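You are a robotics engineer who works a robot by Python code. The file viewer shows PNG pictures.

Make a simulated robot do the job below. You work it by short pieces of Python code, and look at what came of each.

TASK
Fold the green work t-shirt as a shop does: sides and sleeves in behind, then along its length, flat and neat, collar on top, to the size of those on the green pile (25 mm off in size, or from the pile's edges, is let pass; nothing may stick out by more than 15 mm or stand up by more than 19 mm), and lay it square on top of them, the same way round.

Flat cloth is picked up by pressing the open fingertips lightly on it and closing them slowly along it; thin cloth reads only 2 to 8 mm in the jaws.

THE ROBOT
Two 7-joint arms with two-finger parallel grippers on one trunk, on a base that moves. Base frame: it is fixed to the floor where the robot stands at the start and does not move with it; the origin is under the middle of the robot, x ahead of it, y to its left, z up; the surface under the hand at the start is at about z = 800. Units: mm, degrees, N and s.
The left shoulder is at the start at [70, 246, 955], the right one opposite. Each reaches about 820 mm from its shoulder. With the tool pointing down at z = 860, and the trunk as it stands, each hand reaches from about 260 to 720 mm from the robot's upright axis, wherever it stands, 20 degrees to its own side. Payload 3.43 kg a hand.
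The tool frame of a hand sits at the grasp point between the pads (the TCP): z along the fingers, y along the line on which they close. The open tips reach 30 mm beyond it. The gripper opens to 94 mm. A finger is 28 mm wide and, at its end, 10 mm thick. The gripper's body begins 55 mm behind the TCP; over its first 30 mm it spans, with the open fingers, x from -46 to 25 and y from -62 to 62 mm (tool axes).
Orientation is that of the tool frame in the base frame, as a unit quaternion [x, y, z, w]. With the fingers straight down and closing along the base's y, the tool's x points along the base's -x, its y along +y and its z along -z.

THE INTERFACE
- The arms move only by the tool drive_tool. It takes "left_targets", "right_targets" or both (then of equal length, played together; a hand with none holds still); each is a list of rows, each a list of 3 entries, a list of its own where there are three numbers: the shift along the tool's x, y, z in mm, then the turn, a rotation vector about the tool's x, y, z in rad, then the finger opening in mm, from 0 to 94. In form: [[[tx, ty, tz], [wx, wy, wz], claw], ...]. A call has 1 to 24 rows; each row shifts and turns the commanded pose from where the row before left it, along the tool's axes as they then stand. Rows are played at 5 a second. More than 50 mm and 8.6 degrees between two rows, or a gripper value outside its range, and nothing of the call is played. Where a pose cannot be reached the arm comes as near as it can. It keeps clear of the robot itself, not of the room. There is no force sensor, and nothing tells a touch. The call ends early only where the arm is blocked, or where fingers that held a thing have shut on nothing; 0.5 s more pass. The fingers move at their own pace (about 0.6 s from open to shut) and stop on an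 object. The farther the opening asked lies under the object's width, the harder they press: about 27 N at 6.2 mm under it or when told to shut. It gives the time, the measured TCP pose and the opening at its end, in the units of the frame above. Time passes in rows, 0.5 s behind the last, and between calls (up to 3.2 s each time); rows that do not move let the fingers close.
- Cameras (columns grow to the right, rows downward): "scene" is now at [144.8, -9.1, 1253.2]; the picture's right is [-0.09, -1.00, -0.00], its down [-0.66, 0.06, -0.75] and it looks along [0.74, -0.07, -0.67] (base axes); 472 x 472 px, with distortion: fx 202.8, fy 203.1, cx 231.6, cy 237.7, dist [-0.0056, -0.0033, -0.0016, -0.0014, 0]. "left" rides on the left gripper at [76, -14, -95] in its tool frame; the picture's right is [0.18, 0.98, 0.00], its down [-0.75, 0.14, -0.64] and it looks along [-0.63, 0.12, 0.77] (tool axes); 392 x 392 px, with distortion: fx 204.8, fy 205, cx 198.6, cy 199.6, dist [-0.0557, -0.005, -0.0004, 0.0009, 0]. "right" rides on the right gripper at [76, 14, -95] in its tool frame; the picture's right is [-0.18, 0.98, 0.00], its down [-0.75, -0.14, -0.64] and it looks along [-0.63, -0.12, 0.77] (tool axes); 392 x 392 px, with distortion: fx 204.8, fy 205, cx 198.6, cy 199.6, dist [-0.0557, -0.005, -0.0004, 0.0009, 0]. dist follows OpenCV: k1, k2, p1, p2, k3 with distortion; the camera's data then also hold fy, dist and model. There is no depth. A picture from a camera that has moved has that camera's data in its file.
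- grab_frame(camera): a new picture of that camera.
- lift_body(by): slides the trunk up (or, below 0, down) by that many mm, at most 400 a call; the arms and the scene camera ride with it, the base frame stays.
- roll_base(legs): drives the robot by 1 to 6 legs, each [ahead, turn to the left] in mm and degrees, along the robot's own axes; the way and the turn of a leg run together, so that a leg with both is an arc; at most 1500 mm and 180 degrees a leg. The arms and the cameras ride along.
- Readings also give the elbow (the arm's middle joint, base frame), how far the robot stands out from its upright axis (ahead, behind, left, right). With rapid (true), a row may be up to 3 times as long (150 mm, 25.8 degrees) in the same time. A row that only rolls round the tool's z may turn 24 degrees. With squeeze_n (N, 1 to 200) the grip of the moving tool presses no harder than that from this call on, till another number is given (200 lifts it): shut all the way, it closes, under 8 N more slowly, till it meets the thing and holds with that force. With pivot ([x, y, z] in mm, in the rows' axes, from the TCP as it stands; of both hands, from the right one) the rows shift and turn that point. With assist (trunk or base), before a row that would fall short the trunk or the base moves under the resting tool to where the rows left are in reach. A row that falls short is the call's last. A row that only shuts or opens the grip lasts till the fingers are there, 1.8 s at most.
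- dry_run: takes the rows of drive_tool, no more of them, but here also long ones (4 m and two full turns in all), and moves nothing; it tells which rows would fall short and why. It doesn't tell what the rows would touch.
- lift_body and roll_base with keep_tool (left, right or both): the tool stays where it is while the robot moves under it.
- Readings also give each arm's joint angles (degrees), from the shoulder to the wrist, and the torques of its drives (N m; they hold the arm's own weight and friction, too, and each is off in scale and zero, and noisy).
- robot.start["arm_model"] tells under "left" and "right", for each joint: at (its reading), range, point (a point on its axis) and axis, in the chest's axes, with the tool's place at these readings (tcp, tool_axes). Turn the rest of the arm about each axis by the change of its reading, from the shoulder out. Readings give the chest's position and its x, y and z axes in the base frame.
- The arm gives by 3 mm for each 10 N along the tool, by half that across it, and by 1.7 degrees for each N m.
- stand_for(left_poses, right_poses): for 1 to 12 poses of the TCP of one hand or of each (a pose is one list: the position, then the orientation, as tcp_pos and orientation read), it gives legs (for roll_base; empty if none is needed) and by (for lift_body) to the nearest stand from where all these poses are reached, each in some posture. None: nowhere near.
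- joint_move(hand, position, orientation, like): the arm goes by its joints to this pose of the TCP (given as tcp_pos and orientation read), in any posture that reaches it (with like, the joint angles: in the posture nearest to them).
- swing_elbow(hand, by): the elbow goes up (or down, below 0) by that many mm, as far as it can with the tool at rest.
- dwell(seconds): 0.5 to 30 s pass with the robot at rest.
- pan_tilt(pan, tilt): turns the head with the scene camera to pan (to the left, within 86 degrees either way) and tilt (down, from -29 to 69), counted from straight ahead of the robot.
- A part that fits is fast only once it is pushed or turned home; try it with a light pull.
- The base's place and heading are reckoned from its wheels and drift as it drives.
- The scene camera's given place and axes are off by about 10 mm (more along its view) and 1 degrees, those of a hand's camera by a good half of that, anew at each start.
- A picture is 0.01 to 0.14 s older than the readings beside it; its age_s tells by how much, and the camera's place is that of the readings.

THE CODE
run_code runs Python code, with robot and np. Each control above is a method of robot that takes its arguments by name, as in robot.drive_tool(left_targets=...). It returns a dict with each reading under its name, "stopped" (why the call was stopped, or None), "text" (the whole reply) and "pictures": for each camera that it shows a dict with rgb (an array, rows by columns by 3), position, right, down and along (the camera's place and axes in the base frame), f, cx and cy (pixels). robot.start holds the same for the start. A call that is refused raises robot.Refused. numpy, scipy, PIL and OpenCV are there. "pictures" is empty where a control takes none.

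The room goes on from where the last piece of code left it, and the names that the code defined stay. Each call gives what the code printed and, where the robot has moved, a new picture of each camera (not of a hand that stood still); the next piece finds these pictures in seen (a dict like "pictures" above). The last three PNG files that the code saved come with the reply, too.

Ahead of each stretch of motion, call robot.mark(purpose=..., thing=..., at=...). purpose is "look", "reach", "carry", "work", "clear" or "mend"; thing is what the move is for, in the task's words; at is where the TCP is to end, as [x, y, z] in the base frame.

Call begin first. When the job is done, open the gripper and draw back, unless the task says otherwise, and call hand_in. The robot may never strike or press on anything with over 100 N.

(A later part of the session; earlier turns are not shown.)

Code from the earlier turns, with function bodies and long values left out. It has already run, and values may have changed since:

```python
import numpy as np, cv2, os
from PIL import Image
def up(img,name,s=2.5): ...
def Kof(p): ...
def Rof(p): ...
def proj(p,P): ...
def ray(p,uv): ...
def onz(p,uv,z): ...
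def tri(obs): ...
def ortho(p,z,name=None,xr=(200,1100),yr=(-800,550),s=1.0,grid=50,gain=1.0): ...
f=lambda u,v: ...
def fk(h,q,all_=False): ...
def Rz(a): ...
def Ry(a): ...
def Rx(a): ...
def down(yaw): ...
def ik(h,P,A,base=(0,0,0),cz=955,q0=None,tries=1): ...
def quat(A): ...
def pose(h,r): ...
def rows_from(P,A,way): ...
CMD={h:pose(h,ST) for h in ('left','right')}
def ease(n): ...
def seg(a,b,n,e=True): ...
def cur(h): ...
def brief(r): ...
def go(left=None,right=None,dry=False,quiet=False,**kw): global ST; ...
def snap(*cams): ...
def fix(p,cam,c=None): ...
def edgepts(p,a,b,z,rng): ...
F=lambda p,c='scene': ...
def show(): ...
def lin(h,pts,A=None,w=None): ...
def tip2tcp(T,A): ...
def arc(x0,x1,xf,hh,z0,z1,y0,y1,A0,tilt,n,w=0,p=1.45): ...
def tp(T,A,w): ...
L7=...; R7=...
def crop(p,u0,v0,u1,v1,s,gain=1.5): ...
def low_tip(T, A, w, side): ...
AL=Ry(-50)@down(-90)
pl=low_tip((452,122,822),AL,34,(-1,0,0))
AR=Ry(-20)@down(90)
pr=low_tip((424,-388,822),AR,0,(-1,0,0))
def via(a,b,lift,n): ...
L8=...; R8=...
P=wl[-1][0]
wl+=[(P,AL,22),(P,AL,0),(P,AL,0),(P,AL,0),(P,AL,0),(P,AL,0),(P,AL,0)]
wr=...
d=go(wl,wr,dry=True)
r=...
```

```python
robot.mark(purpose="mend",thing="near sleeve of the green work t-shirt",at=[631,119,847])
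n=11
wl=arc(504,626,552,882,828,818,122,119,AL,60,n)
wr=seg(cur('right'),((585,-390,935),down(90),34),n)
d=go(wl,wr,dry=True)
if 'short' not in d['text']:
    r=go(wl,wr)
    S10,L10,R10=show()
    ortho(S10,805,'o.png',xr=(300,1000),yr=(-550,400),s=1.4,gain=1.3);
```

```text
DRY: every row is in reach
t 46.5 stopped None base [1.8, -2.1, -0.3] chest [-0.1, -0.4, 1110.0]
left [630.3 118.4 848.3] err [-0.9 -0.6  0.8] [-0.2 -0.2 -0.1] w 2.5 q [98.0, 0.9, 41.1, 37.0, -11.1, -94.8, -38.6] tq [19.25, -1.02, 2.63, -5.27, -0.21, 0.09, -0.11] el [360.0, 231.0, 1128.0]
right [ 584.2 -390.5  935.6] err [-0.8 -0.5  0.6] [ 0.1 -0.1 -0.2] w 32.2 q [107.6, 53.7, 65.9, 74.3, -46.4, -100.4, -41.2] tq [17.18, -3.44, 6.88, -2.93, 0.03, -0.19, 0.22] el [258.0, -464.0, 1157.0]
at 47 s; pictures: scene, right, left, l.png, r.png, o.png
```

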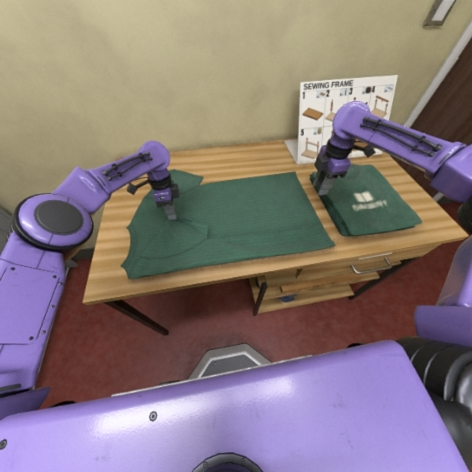

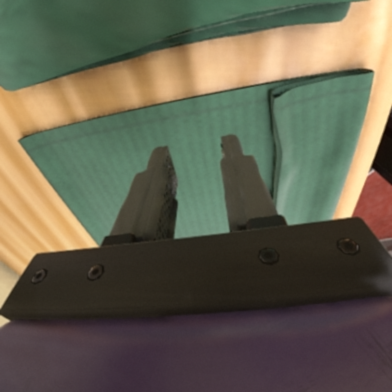

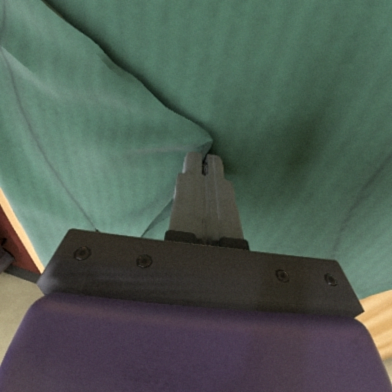

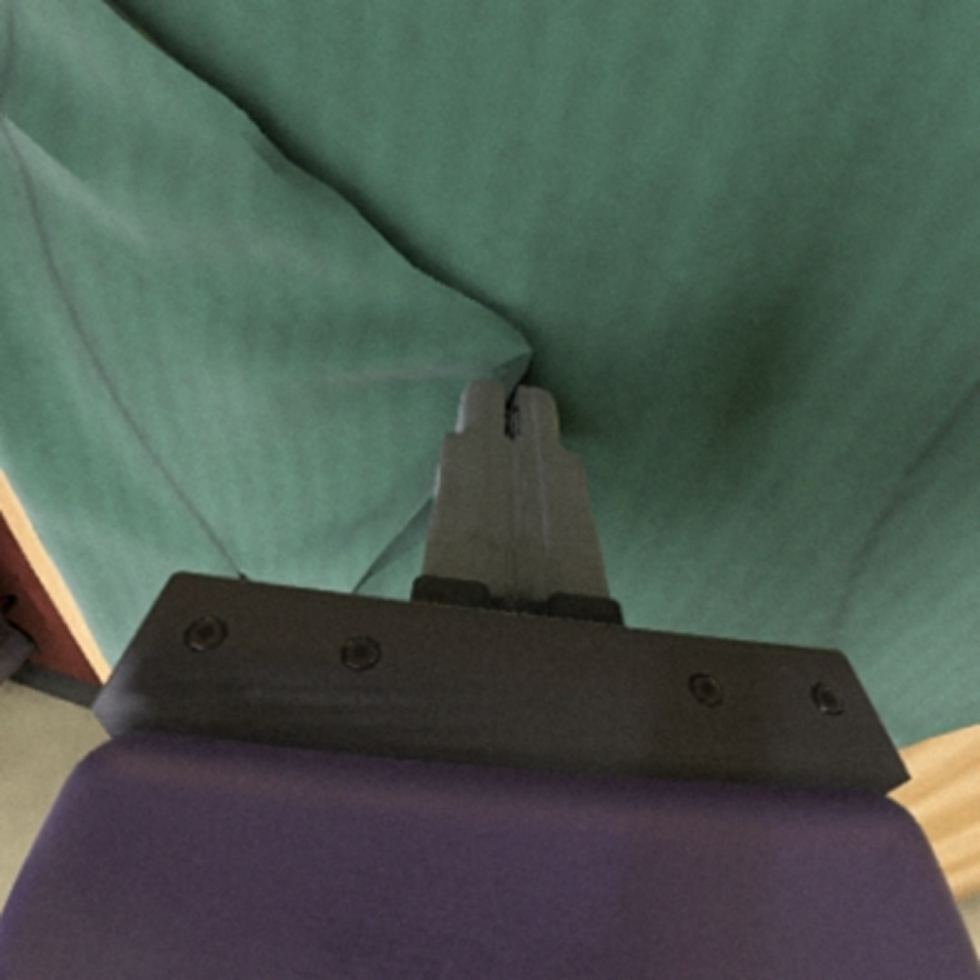

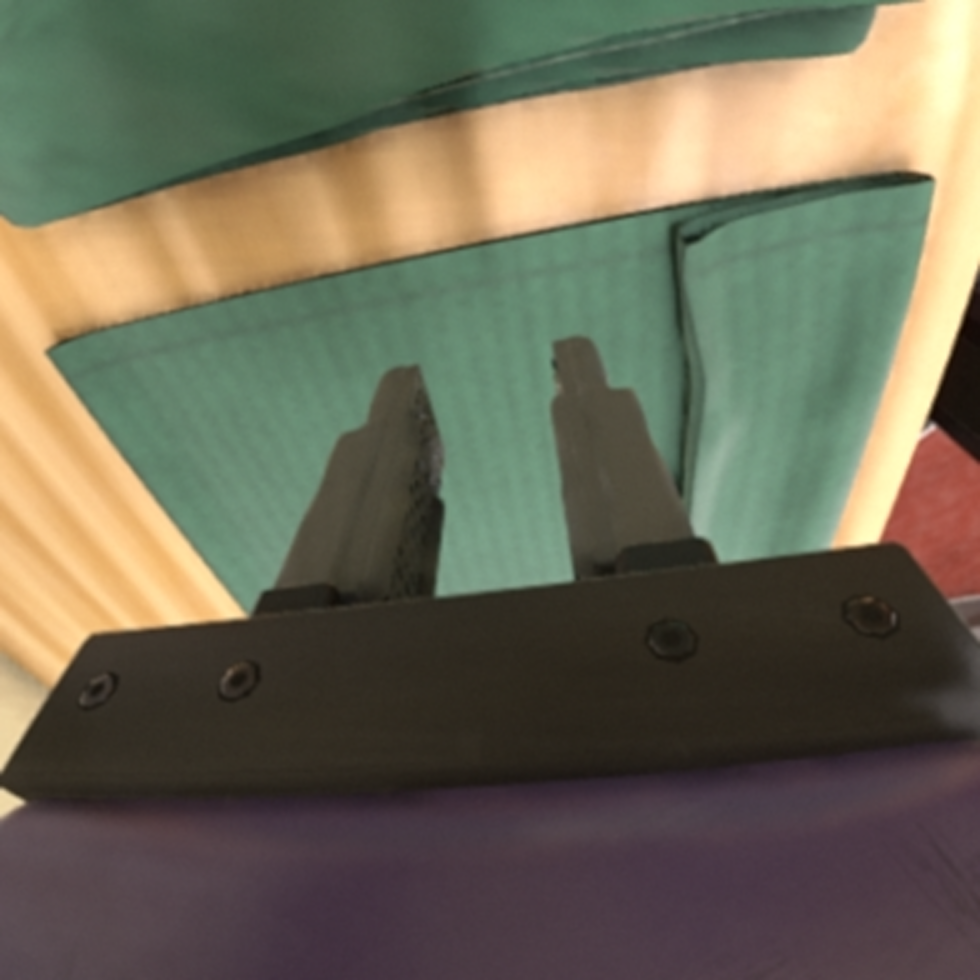

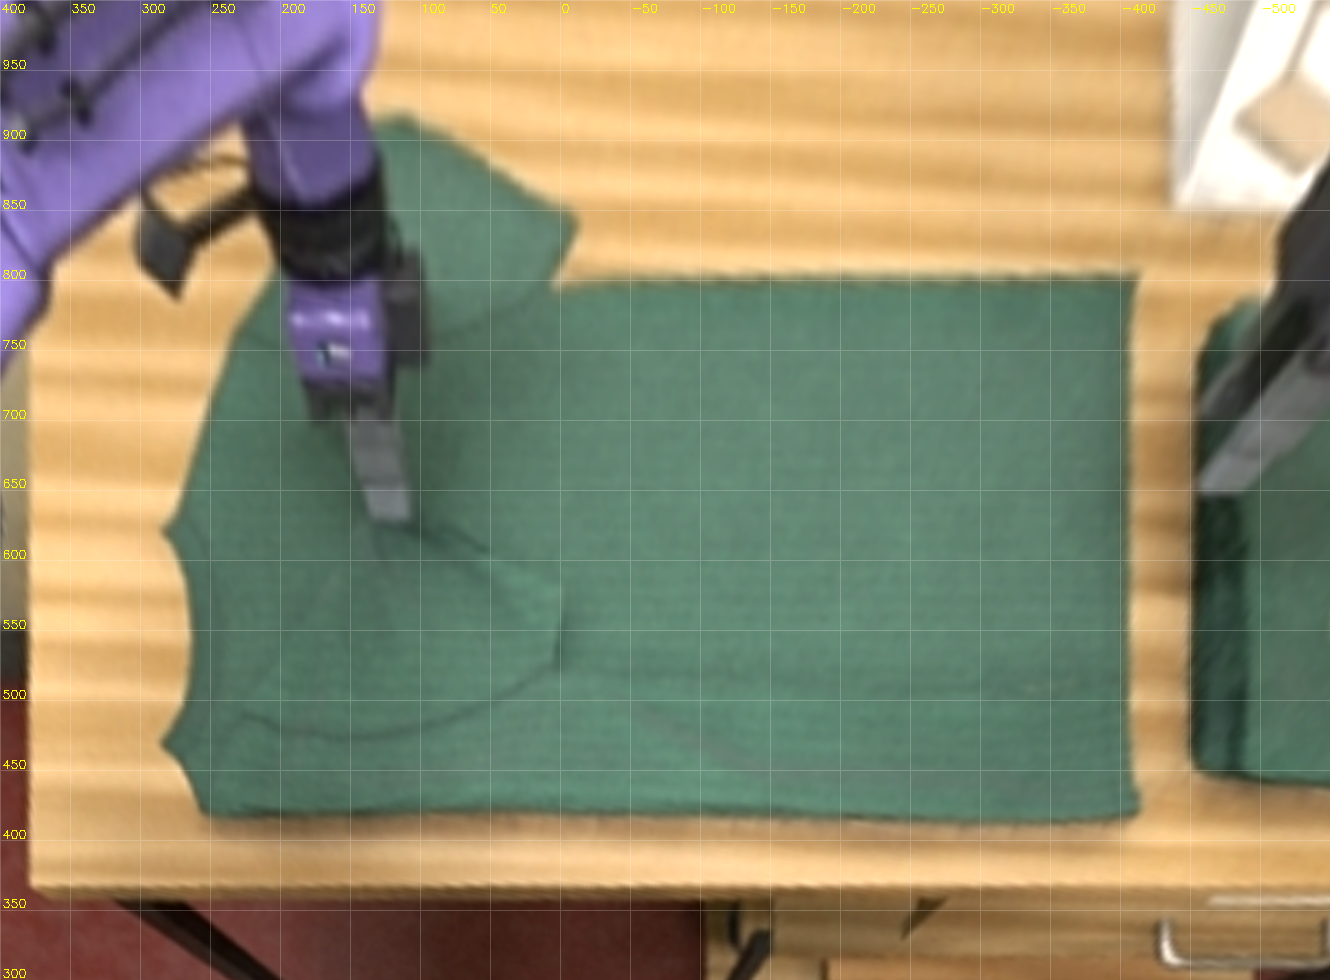

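```python
robot.mark(purpose="clear",thing="near sleeve of the green work t-shirt",at=[655,195,930])
A0=down(-90)
wl=[tp((626.5,119,816),Ry(9)@A0,22),tp((628,119,813),Ry(7)@A0,24),tp((640,119,812),Ry(4)@A0,24),tp((654,119,812),Ry(0)@A0,24),tp((668,119,813),Ry(-4)@A0,24),tp((674,121,826),Ry(-5)@A0,26)]
wl+=seg(wl[-1],((655,195,930),down(-82),34),5)
wr=seg(cur('right'),((610,-325,930),down(98),34),len(wl))
d=go(wl,wr,dry=True)
def resync(r):
    for h in ('left','right'): CMD[h]=pose(h,r)
if 'short' not in d['text']:
    r=go(wl,wr)
    Sa=F(snap('scene')[0])
    robot.mark(purpose="reach",thing="far sleeve and far hem corner of the green work t-shirt",at=[882,114,930])
    r=robot.roll_base(legs=[[105,14],[100,-22]]); ST=r; resync(r); brief(r)
    S11,L11,R11=show()
    ortho(S11,805,'o.png',xr=(300,1000),yr=(-550,400),s=1.4,gain=1.3);
```

```text
DRY: every row is in reach
t 49.3 stopped None base [1.8, -2.1, -0.3] chest [0.1, 0.0, 1109.7]
left [654.3 194.7 930.6] err [-0.7 -0.3  0.6] [-0.3 -0.2 -0.1] w 33.0 q [113.6, 12.2, 36.2, 52.6, -15.0, -85.2, -37.2] tq [18.58, -1.26, 4.02, -6.43, -0.03, -0.05, 0.01] el [342.0, 290.0, 1203.0]
right [ 609.7 -325.1  929.8] err [-0.3 -0.1 -0.2] [-0.   0.2 -0.1] w 32.2 q [104.1, 44.2, 68.6, 69.9, -45.6, -100.0, -44.1] tq [18.79, -1.57, 6.38, -2.74, -0.07, -0.06, 0.22] el [293.0, -428.0, 1155.0]
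t 52.4 stopped None base [205.4, 13.9, -7.9] chest [205.1, 18.7, 1110.0]
left [880.  120.9 931. ] err [0. 0. 0.] [0. 0. 0.] w 33.0 q [113.0, 13.1, 38.3, 52.8, -17.3, -85.9, -36.1] tq [17.98, -1.71, 3.41, -5.59, -0.1, 0.04, -0.12] el [585.0, 262.0, 1201.0]
right [ 763.7 -388.   930.7] err [0. 0. 0.] [0. 0. 0.] w 32.2 q [104.4, 44.1, 68.2, 70.1, -45.9, -99.7, -43.9] tq [18.11, -2.01, 6.36, -3.16, -0.11, -0.03, 0.19] el [435.0, -446.0, 1156.0]
at 52 s; pictures: scene, right, left, l.png, r.png, o.png
```

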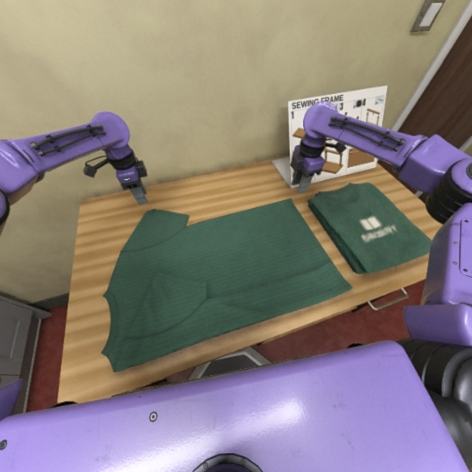

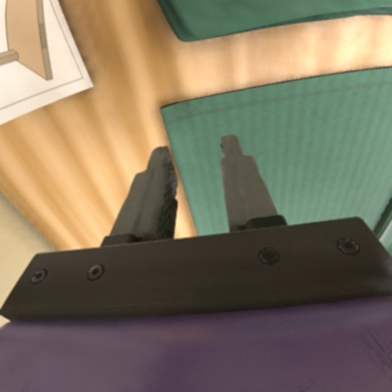

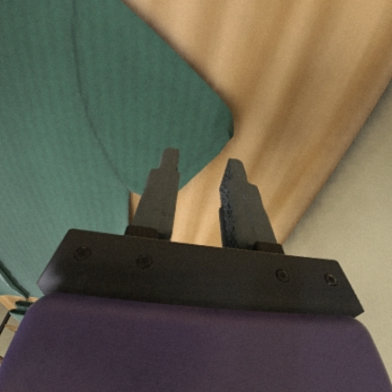

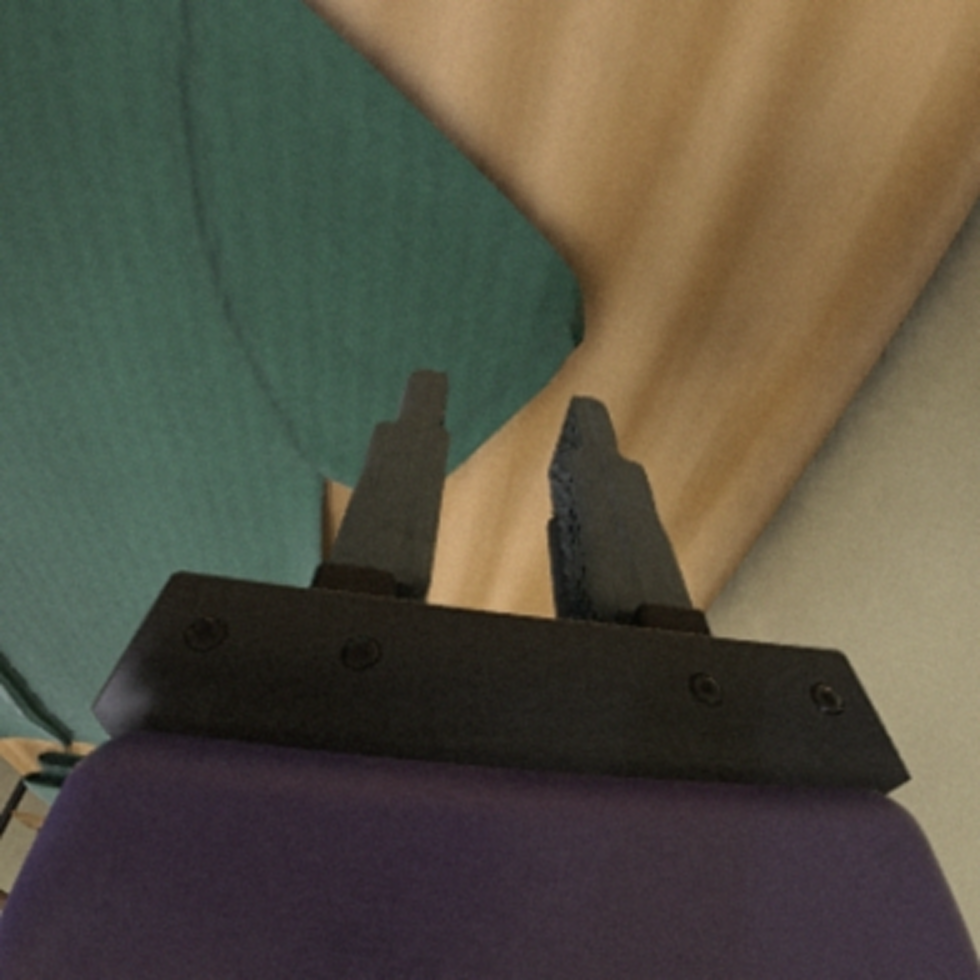

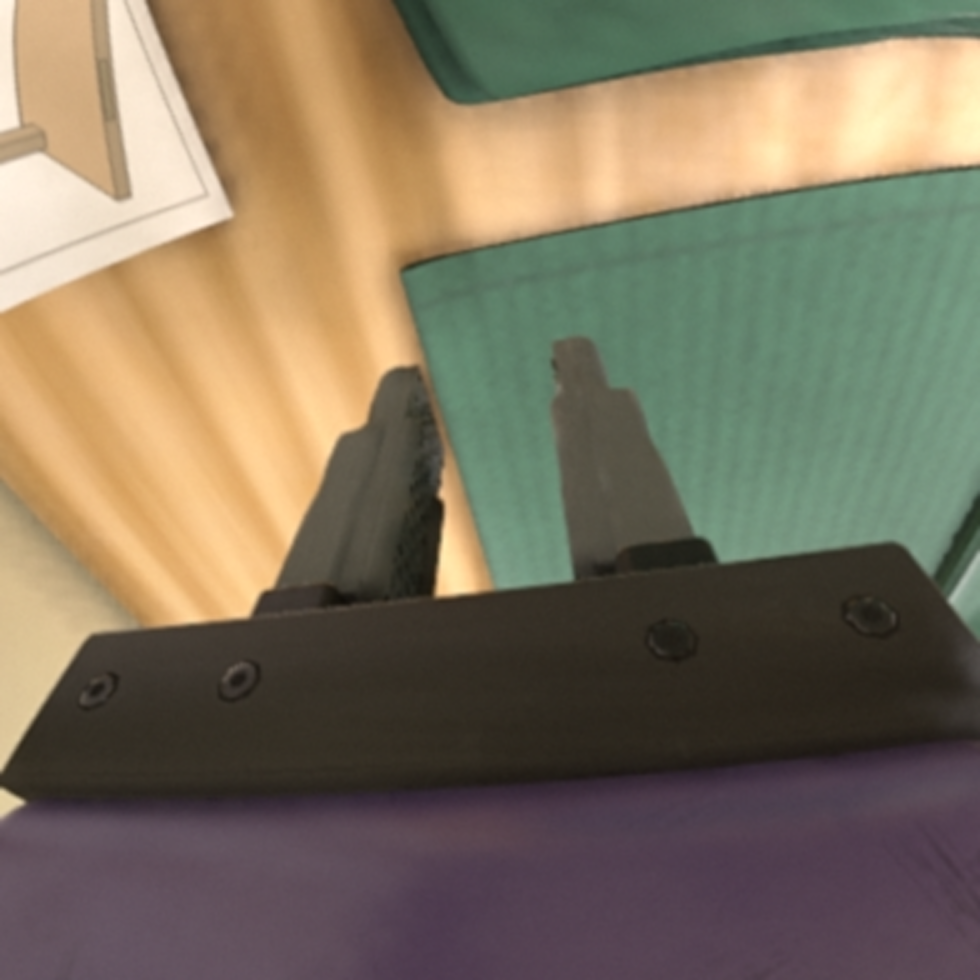

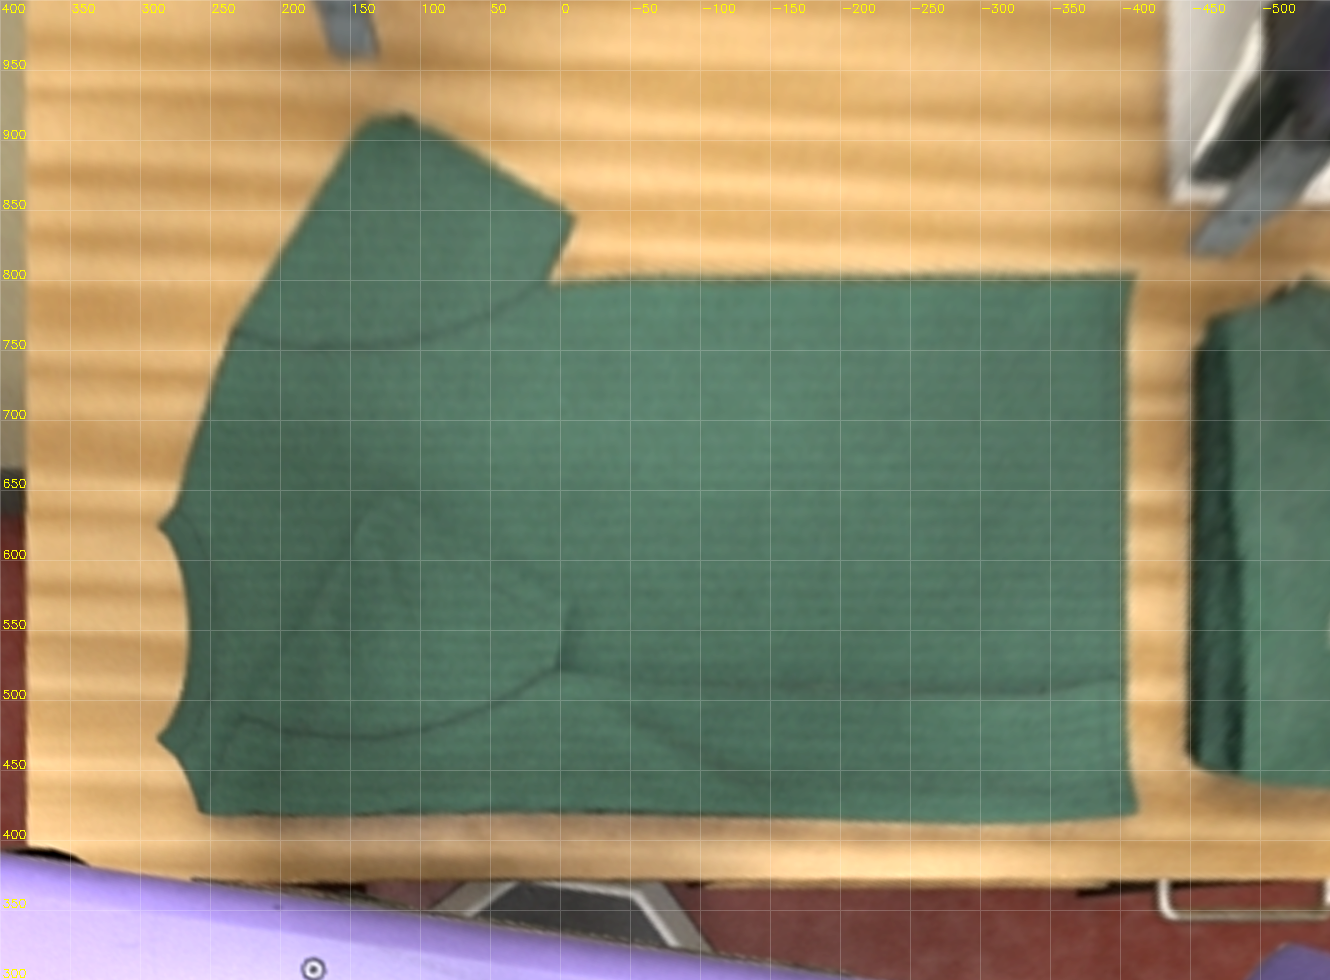

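```python
a=ortho(L11,803,None,xr=(740,980),yr=(0,240),s=3,grid=20,gain=1.5)
b=ortho(R11,803,None,xr=(660,900),yr=(-520,-280),s=3,grid=20,gain=1.1)
Image.fromarray(np.hstack([a,b])).save('o.png')
print(onz(L11,[f(583,340),f(578,280)],803),onz(R11,[f(403,270)],803))
d=go([((897,121,830.5),down(-90),36)],[((780,-392,830.5),down(90),36)],dry=True)
```

```text
[[921.04451681 112.83599989 803.        ]
 [911.49577103 138.31885977 803.        ]] [[ 799.1089275 -403.2205322  803.       ]]
DRY: every row is in reach
at 52 s; pictures: scene, o.png
```

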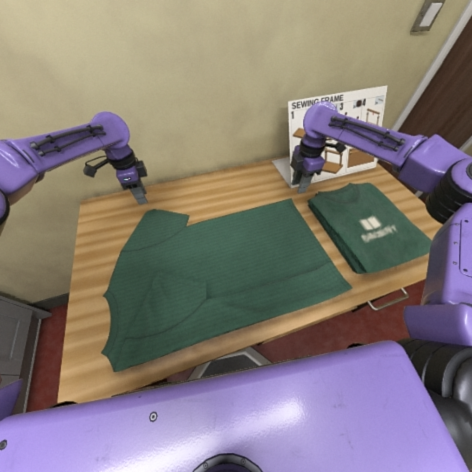

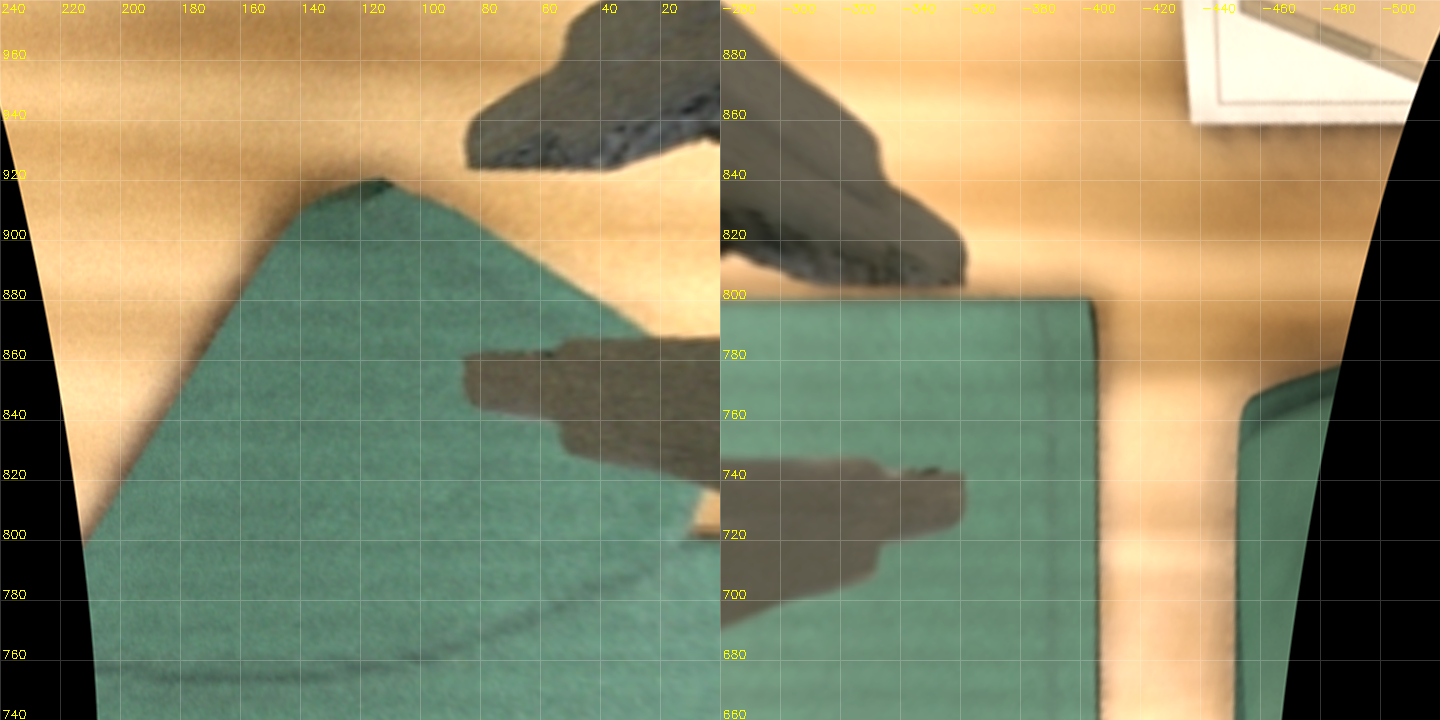

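```python
def pinch(h,P,A,w0,inward,zc,steps=(0.83,0.66,0.5,0.36)):
    # close while the TCP shifts so that the inner finger stays put
    out=[]; inward=np.array(inward,float); P=np.array([P[0],P[1],zc],float)
    for s in steps: out.append((P+inward*(w0*(1-s))/2,A,max(w0*s,13)))
    out.append((P+inward*(w0-6)/2,A,0)); out.append((P+inward*(w0-4)/2,A,0)); out.append((P+inward*(w0-4)/2,A,0))
    return out
wl=seg(cur('left'),((903,120,837),down(-90),38),5)+[(np.array([903,120,830.5]),down(-90),38)]
wr=seg(cur('right'),((777,-388,837),down(90),38),5)+[(np.array([777,-388,830.5]),down(90),38)]
d=go(wl,wr,dry=True)
if 'short' not in d['text']:
    robot.mark(purpose="reach",thing="far sleeve and far hem corner of the green work t-shirt",at=[903,120,830.5])
    r=go(wl,wr)
    Lb,Rb=snap('left','right')
    ok=all(0.8<r[h+'_tcp_pos'][2]-830.5<4 for h in ('left','right'))
    if ok:
        robot.mark(purpose="work",thing="pinch the far sleeve and hem corner of the green work t-shirt",at=[886,120,830.5])
        r=go(pinch('left',(903,120),down(-90),38,(-1,0,0),830.5),pinch('right',(777,-388),down(90),38,(-1,0,0),830.5))
    S12,L12,R12=show()
```

```text
DRY: every row is in reach
t 54.1 stopped None base [205.4, 13.9, -7.9] chest [204.6, 18.4, 1110.4]
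left [902.9 119.4 832.5] err [-0.1 -0.6  2. ] [-0.2 -0.  -0.3] w 39.0 q [95.5, 6.3, 37.9, 32.7, -17.2, -83.1, -43.8] tq [16.82, -1.69, 1.64, -5.15, -0.2, -0.05, -0.12] el [599.0, 225.1, 1115.0]
right [ 777.3 -388.6  832.4] err [ 0.3 -0.6  1.9] [ 0.1  0.1 -0.3] w 38.2 q [93.1, 39.2, 67.6, 61.9, -52.3, -87.2, -51.9] tq [17.22, -0.38, 4.27, -2.41, 0.04, -0.13, 0.29] el [457.0, -429.0, 1112.0]
t 55.6 stopped None base [205.4, 13.8, -7.9] chest [204.9, 18.7, 1110.2]
left [887.3 119.8 832.6] err [ 1.3 -0.2  2.1] [-0.2 -0.3 -0.2] w 4.0 q [101.0, 9.7, 36.0, 45.1, -19.9, -76.8, -41.8] tq [16.99, -1.19, 2.59, -3.21, 0.0, -0.09, 0.0] el [598.0, 244.0, 1142.0]
right [ 761.4 -388.2  832.6] err [ 1.4 -0.2  2.1] [ 0.1 -0.2 -0.2] w 4.8 q [94.8, 43.0, 66.3, 68.5, -53.9, -85.8, -49.9] tq [16.28, 0.48, 4.2, -1.86, -0.1, -0.34, 0.27] el [444.0, -443.0, 1118.0]
at 56 s; pictures: scene, right, left, s.png, l.png, r.png
```

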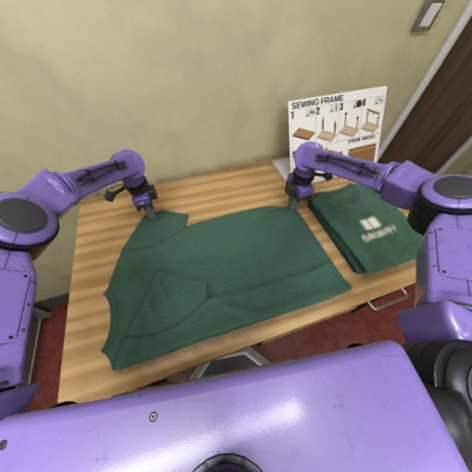

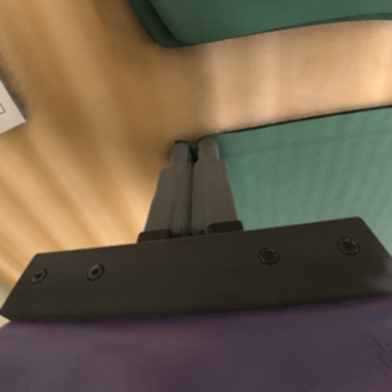

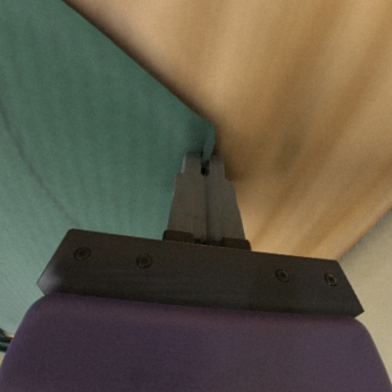

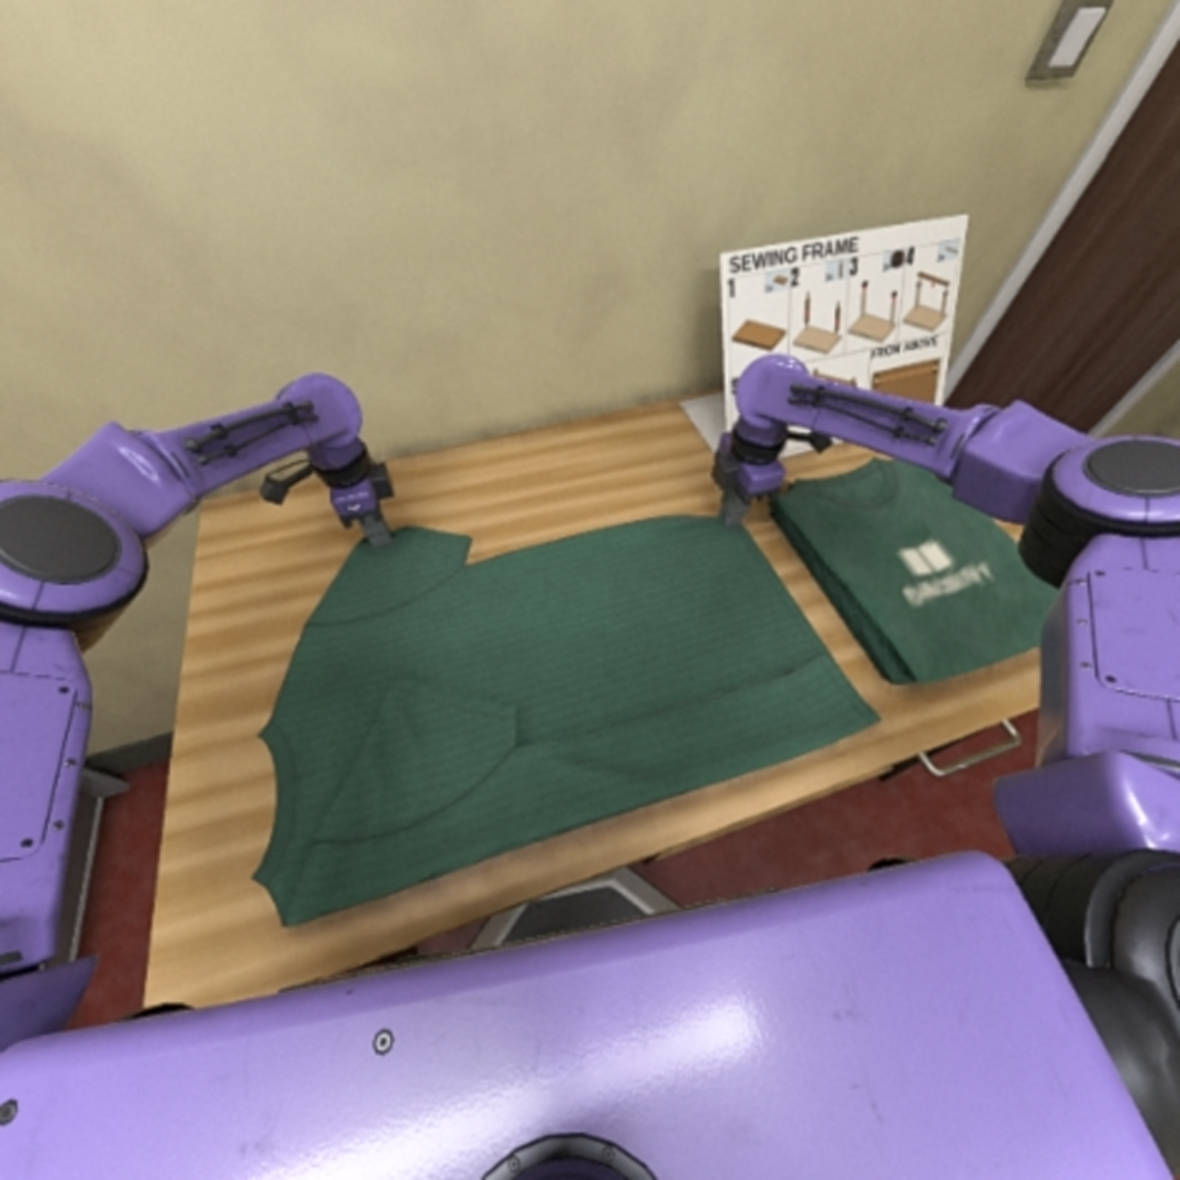

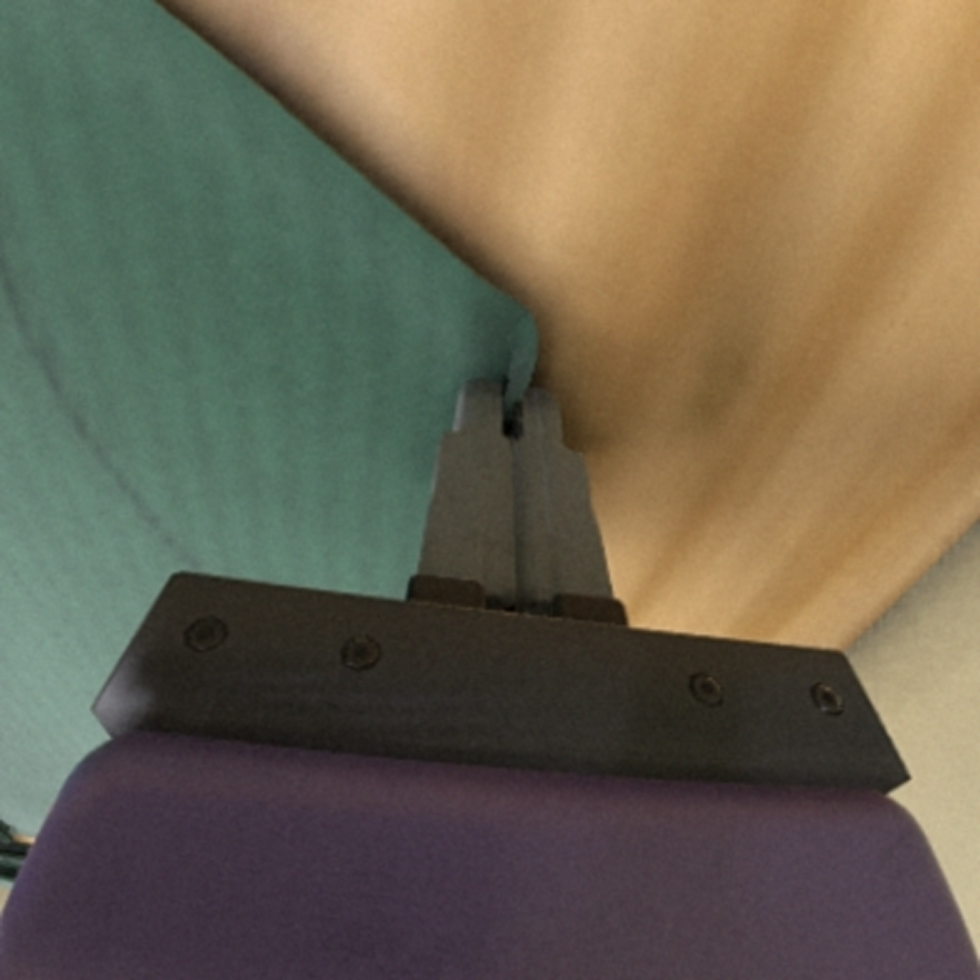

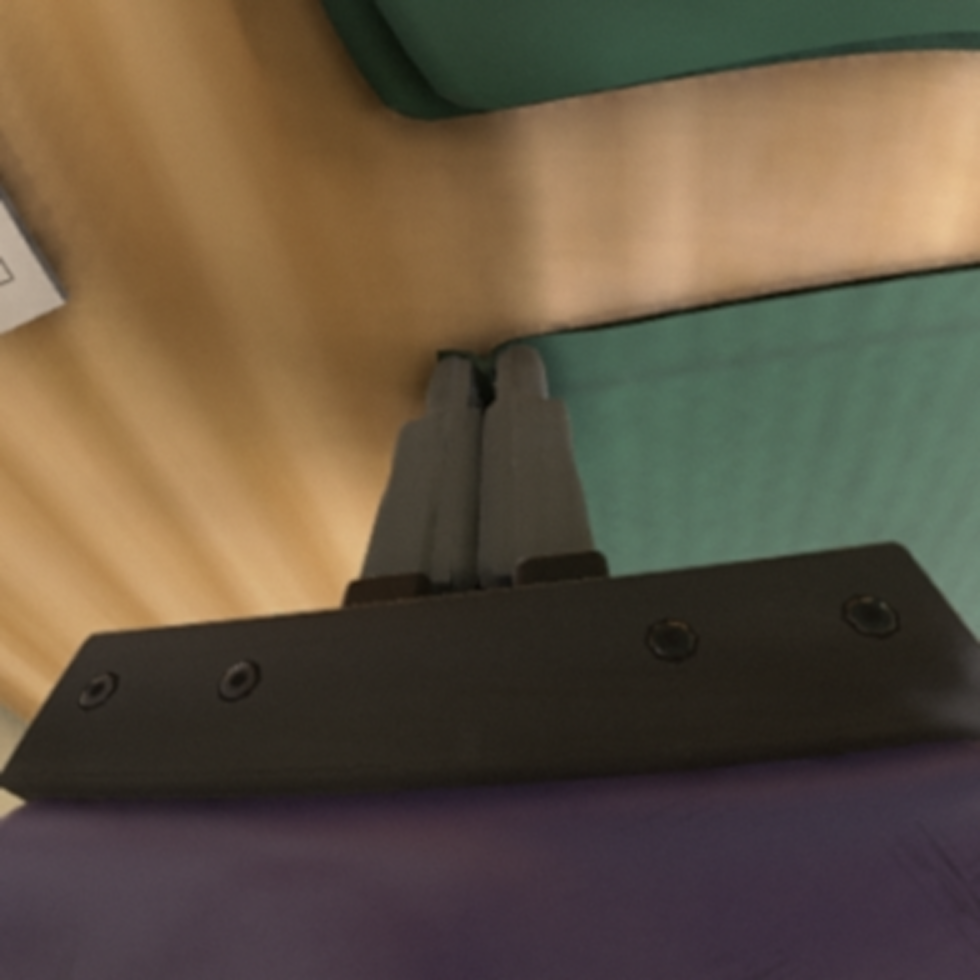

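```python
n=20
wl=arc(886,521,698,802+183,802,826,120,120,down(-90),-10,n)
wr=arc(760,624,692,802+72,802,820,-388,-388,down(90),-22,n)
k=10
d=go(wl[:k],wr[:k],dry=True)
if 'short' not in d['text']:
    robot.mark(purpose="work",thing="fold the far side and sleeve of the green work t-shirt in",at=wl[-1][0].round().tolist())
    r=go(wl[:k],wr[:k])
    if not r['stopped']:
        r=robot.lift_body(by=135,keep_tool="both"); ST=r; brief(r)
        d=go(wl[k:],wr[k:],dry=True)
        Sm=snap('scene')[0]; up(Sm['rgb'],'m.png')
        if 'short' not in d['text'] and min(r['left_width'],r['right_width'])>1:
            r=go(wl[k:],wr[k:])
    S13,L13,R13=show()
    ortho(S13,805,'o.png',xr=(300,900),yr=(-550,400),s=1.4,gain=1.3);
```

```text
DRY: every row is in reach
t 58.4 stopped None base [205.4, 13.9, -7.9] chest [206.1, 18.3, 1110.4]
left [ 695.7  119.9 1014.1] err [ 0.3 -0.1 -0.8] [ 0.1 -0.1 -0.2] w 4.0 q [152.6, 26.6, 32.2, 111.2, -25.9, -70.5, -17.7] tq [12.16, -2.41, 4.51, -5.55, -0.28, 0.15, -0.08] el [468.0, 347.0, 1335.0]
right [ 687.6 -388.   902.8] err [ 1.3  0.  -0.6] [ 0.1  0.4 -0.2] w 4.2 q [107.3, 66.4, 66.1, 102.2, -65.4, -84.5, -38.2] tq [14.46, -3.16, 7.32, -1.86, -0.08, -0.11, 0.2] el [342.0, -506.0, 1141.0]
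t 61.4 stopped None base [205.4, 13.9, -7.9] chest [205.6, 18.2, 1242.7]
left [ 695.5  119.6 1013.9] err [ 0.1 -0.4 -1. ] [ 0.1  0.1 -0.2] w 4.0 q [137.7, 21.1, 26.8, 113.2, -44.0, -49.0, -15.8] tq [12.99, -1.52, 3.91, -4.06, -0.19, 0.01, 0.05] el [524.0, 315.0, 1428.0]
right [ 687.1 -388.4  901.9] err [ 0.8 -0.4 -1.5] [-0.1 -0.1 -0.1] w 4.2 q [92.7, 61.0, 61.5, 95.7, -80.4, -63.5, -42.7] tq [15.49, -0.24, 6.39, -0.96, -0.11, -0.07, 0.27] el [369.0, -496.0, 1236.0]
DRY: every row is in reach
t 64.4 stopped None base [205.4, 13.9, -7.9] chest [205.5, 18.2, 1245.6]
left [516.5 120.1 855.8] err [0.7 0.1 0.3] [-0.   0.3  0.1] w 4.0 q [114.0, 8.6, 24.4, 134.6, -121.8, -45.1, 68.4] tq [10.21, 0.09, 2.18, 1.15, -0.16, -0.2, 0.06] el [585.0, 245.0, 1338.0]
right [ 612.8 -388.3  847. ] err [ 0.  -0.3 -0.8] [ 0.2 -0.   0. ] w 4.2 q [85.4, 74.1, 56.2, 110.9, -115.1, -44.7, -30.0] tq [10.2, 0.47, 5.39, 0.29, -0.29, 0.1, 0.22] el [303.0, -518.0, 1221.0]
at 66 s; pictures: scene, right, left, l.png, r.png, o.png
```

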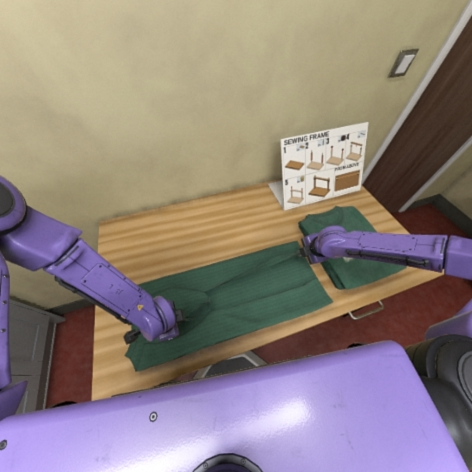

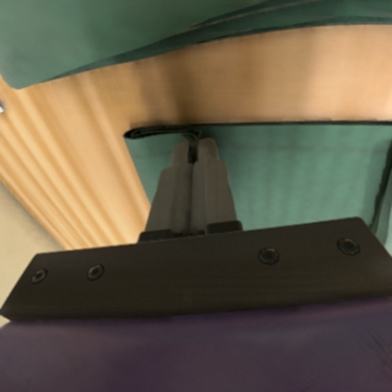

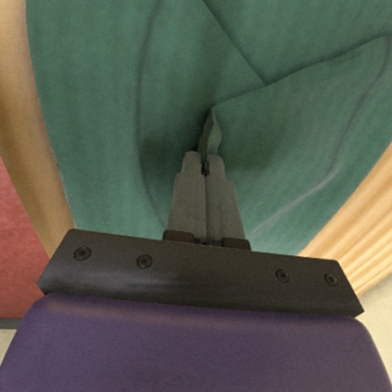

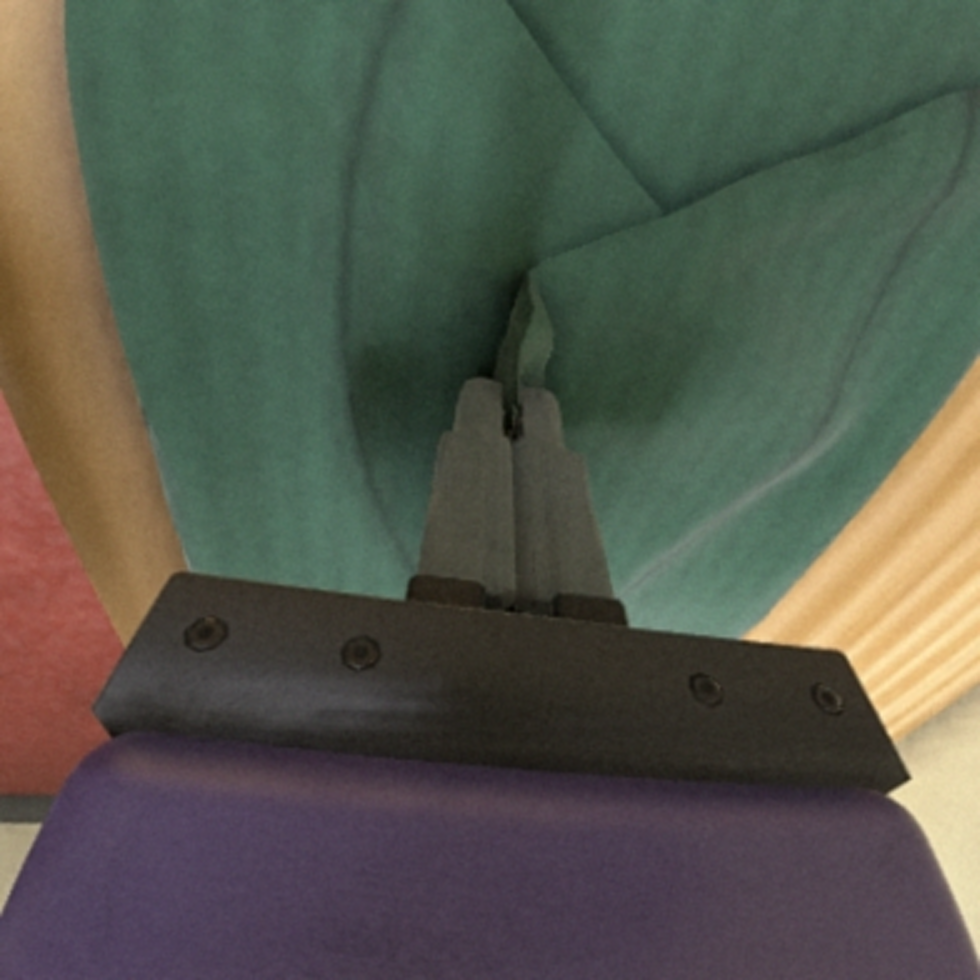

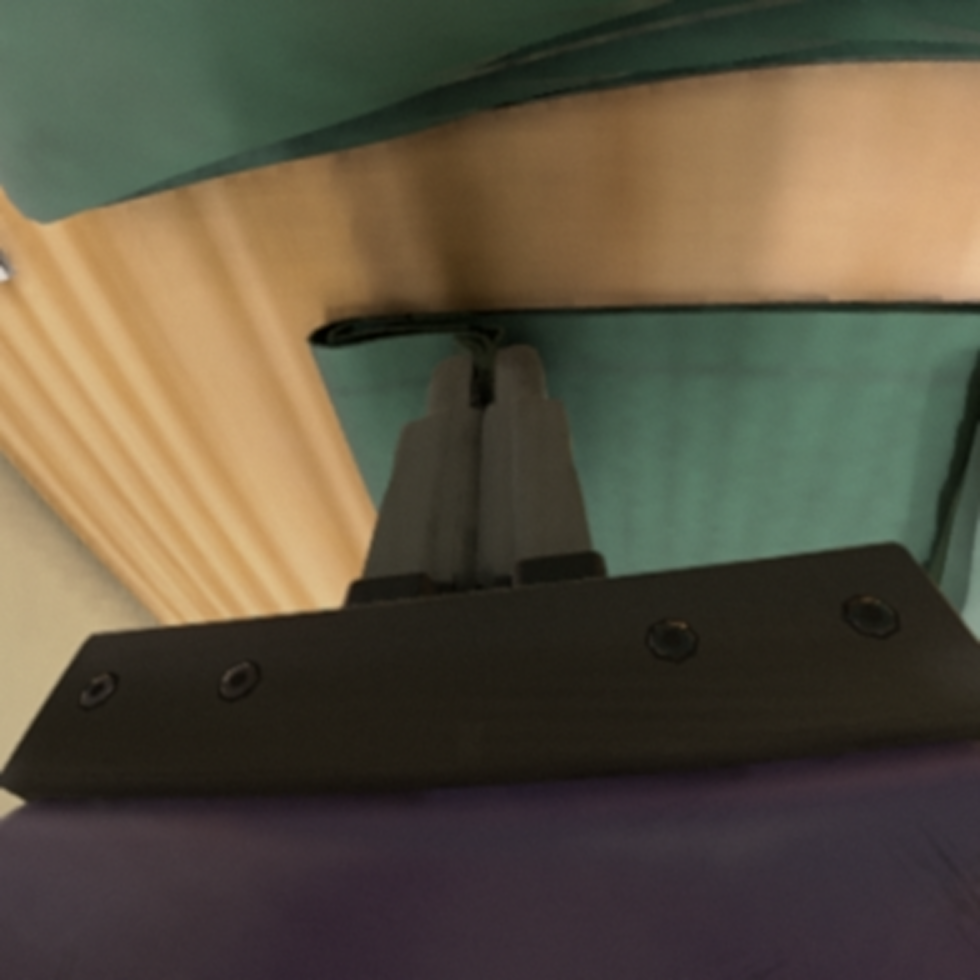

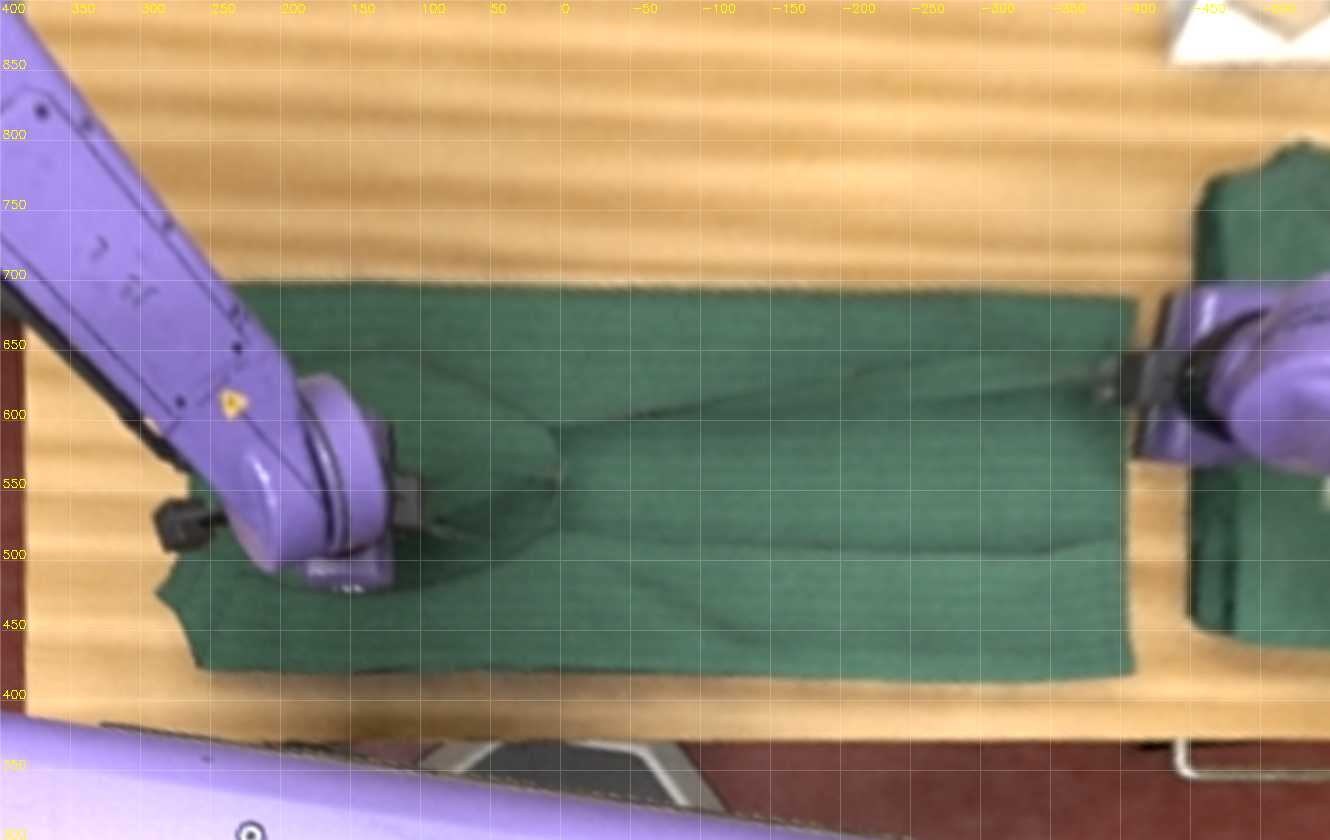

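```python
robot.mark(purpose="clear",thing="far side of the green work t-shirt",at=[470,80,940])
AL0=down(-90);AR0=down(90)
wl=[tp((521.5,120,825),Ry(-7)@AL0,26),tp((522,120,824),Ry(-3)@AL0,50),tp((522,120,820),AL0,54),tp((512,120,818.5),AL0,48),tp((501,120,818.5),AL0,42),tp((490,120,818.5),AL0,36),tp((479,120,818.5),AL0,30),tp((468,120,819),AL0,26),tp((460,120,826),AL0,26)]
wr=[tp((624,-388,821),Ry(-15)@AR0,26),tp((625,-388,820),Ry(-7)@AR0,50),tp((626,-388,814.5),AR0,56),tp((616,-388,813),AR0,50),tp((605,-388,812.5),AR0,44),tp((594,-388,812),AR0,38),tp((582,-388,811.5),AR0,32),tp((570,-388,811.5),AR0,26),tp((560,-388,820),AR0,26)]
wl+=seg(wl[-1],((520,70,945),down(-70),38),5); wr+=seg(wr[-1],((545,-385,945),down(70),38),5)
d=go(wl,wr,dry=True)
if 'short' not in d['text']:
    r=go(wl,wr)
    S14,L14,R14=show()
    ortho(S14,805,'o.png',xr=(300,900),yr=(-550,400),s=1.4,gain=1.3);
```

```text
DRY: every row is in reach
t 70.2 stopped None base [205.4, 13.9, -7.9] chest [205.3, 18.2, 1243.6]
left [519.8  69.6 945.9] err [-0.2 -0.4  0.9] [ 0.2  0.  -0. ] w 38.0 q [133.0, 7.7, 34.5, 134.3, -69.6, -34.9, 44.3] tq [10.71, 0.46, 3.59, -1.65, -0.1, 0.08, 0.01] el [538.0, 243.0, 1423.0]
right [ 545.2 -385.2  944.6] err [ 0.2 -0.2 -0.4] [ 0.1 -0.2  0. ] w 36.2 q [106.4, 83.5, 53.5, 122.1, -74.8, -85.2, -13.9] tq [9.84, -3.23, 6.21, 0.03, 0.01, -0.14, 0.22] el [259.0, -526.0, 1243.0]
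at 70 s; pictures: scene, right, left, l.png, r.png, o.png
```

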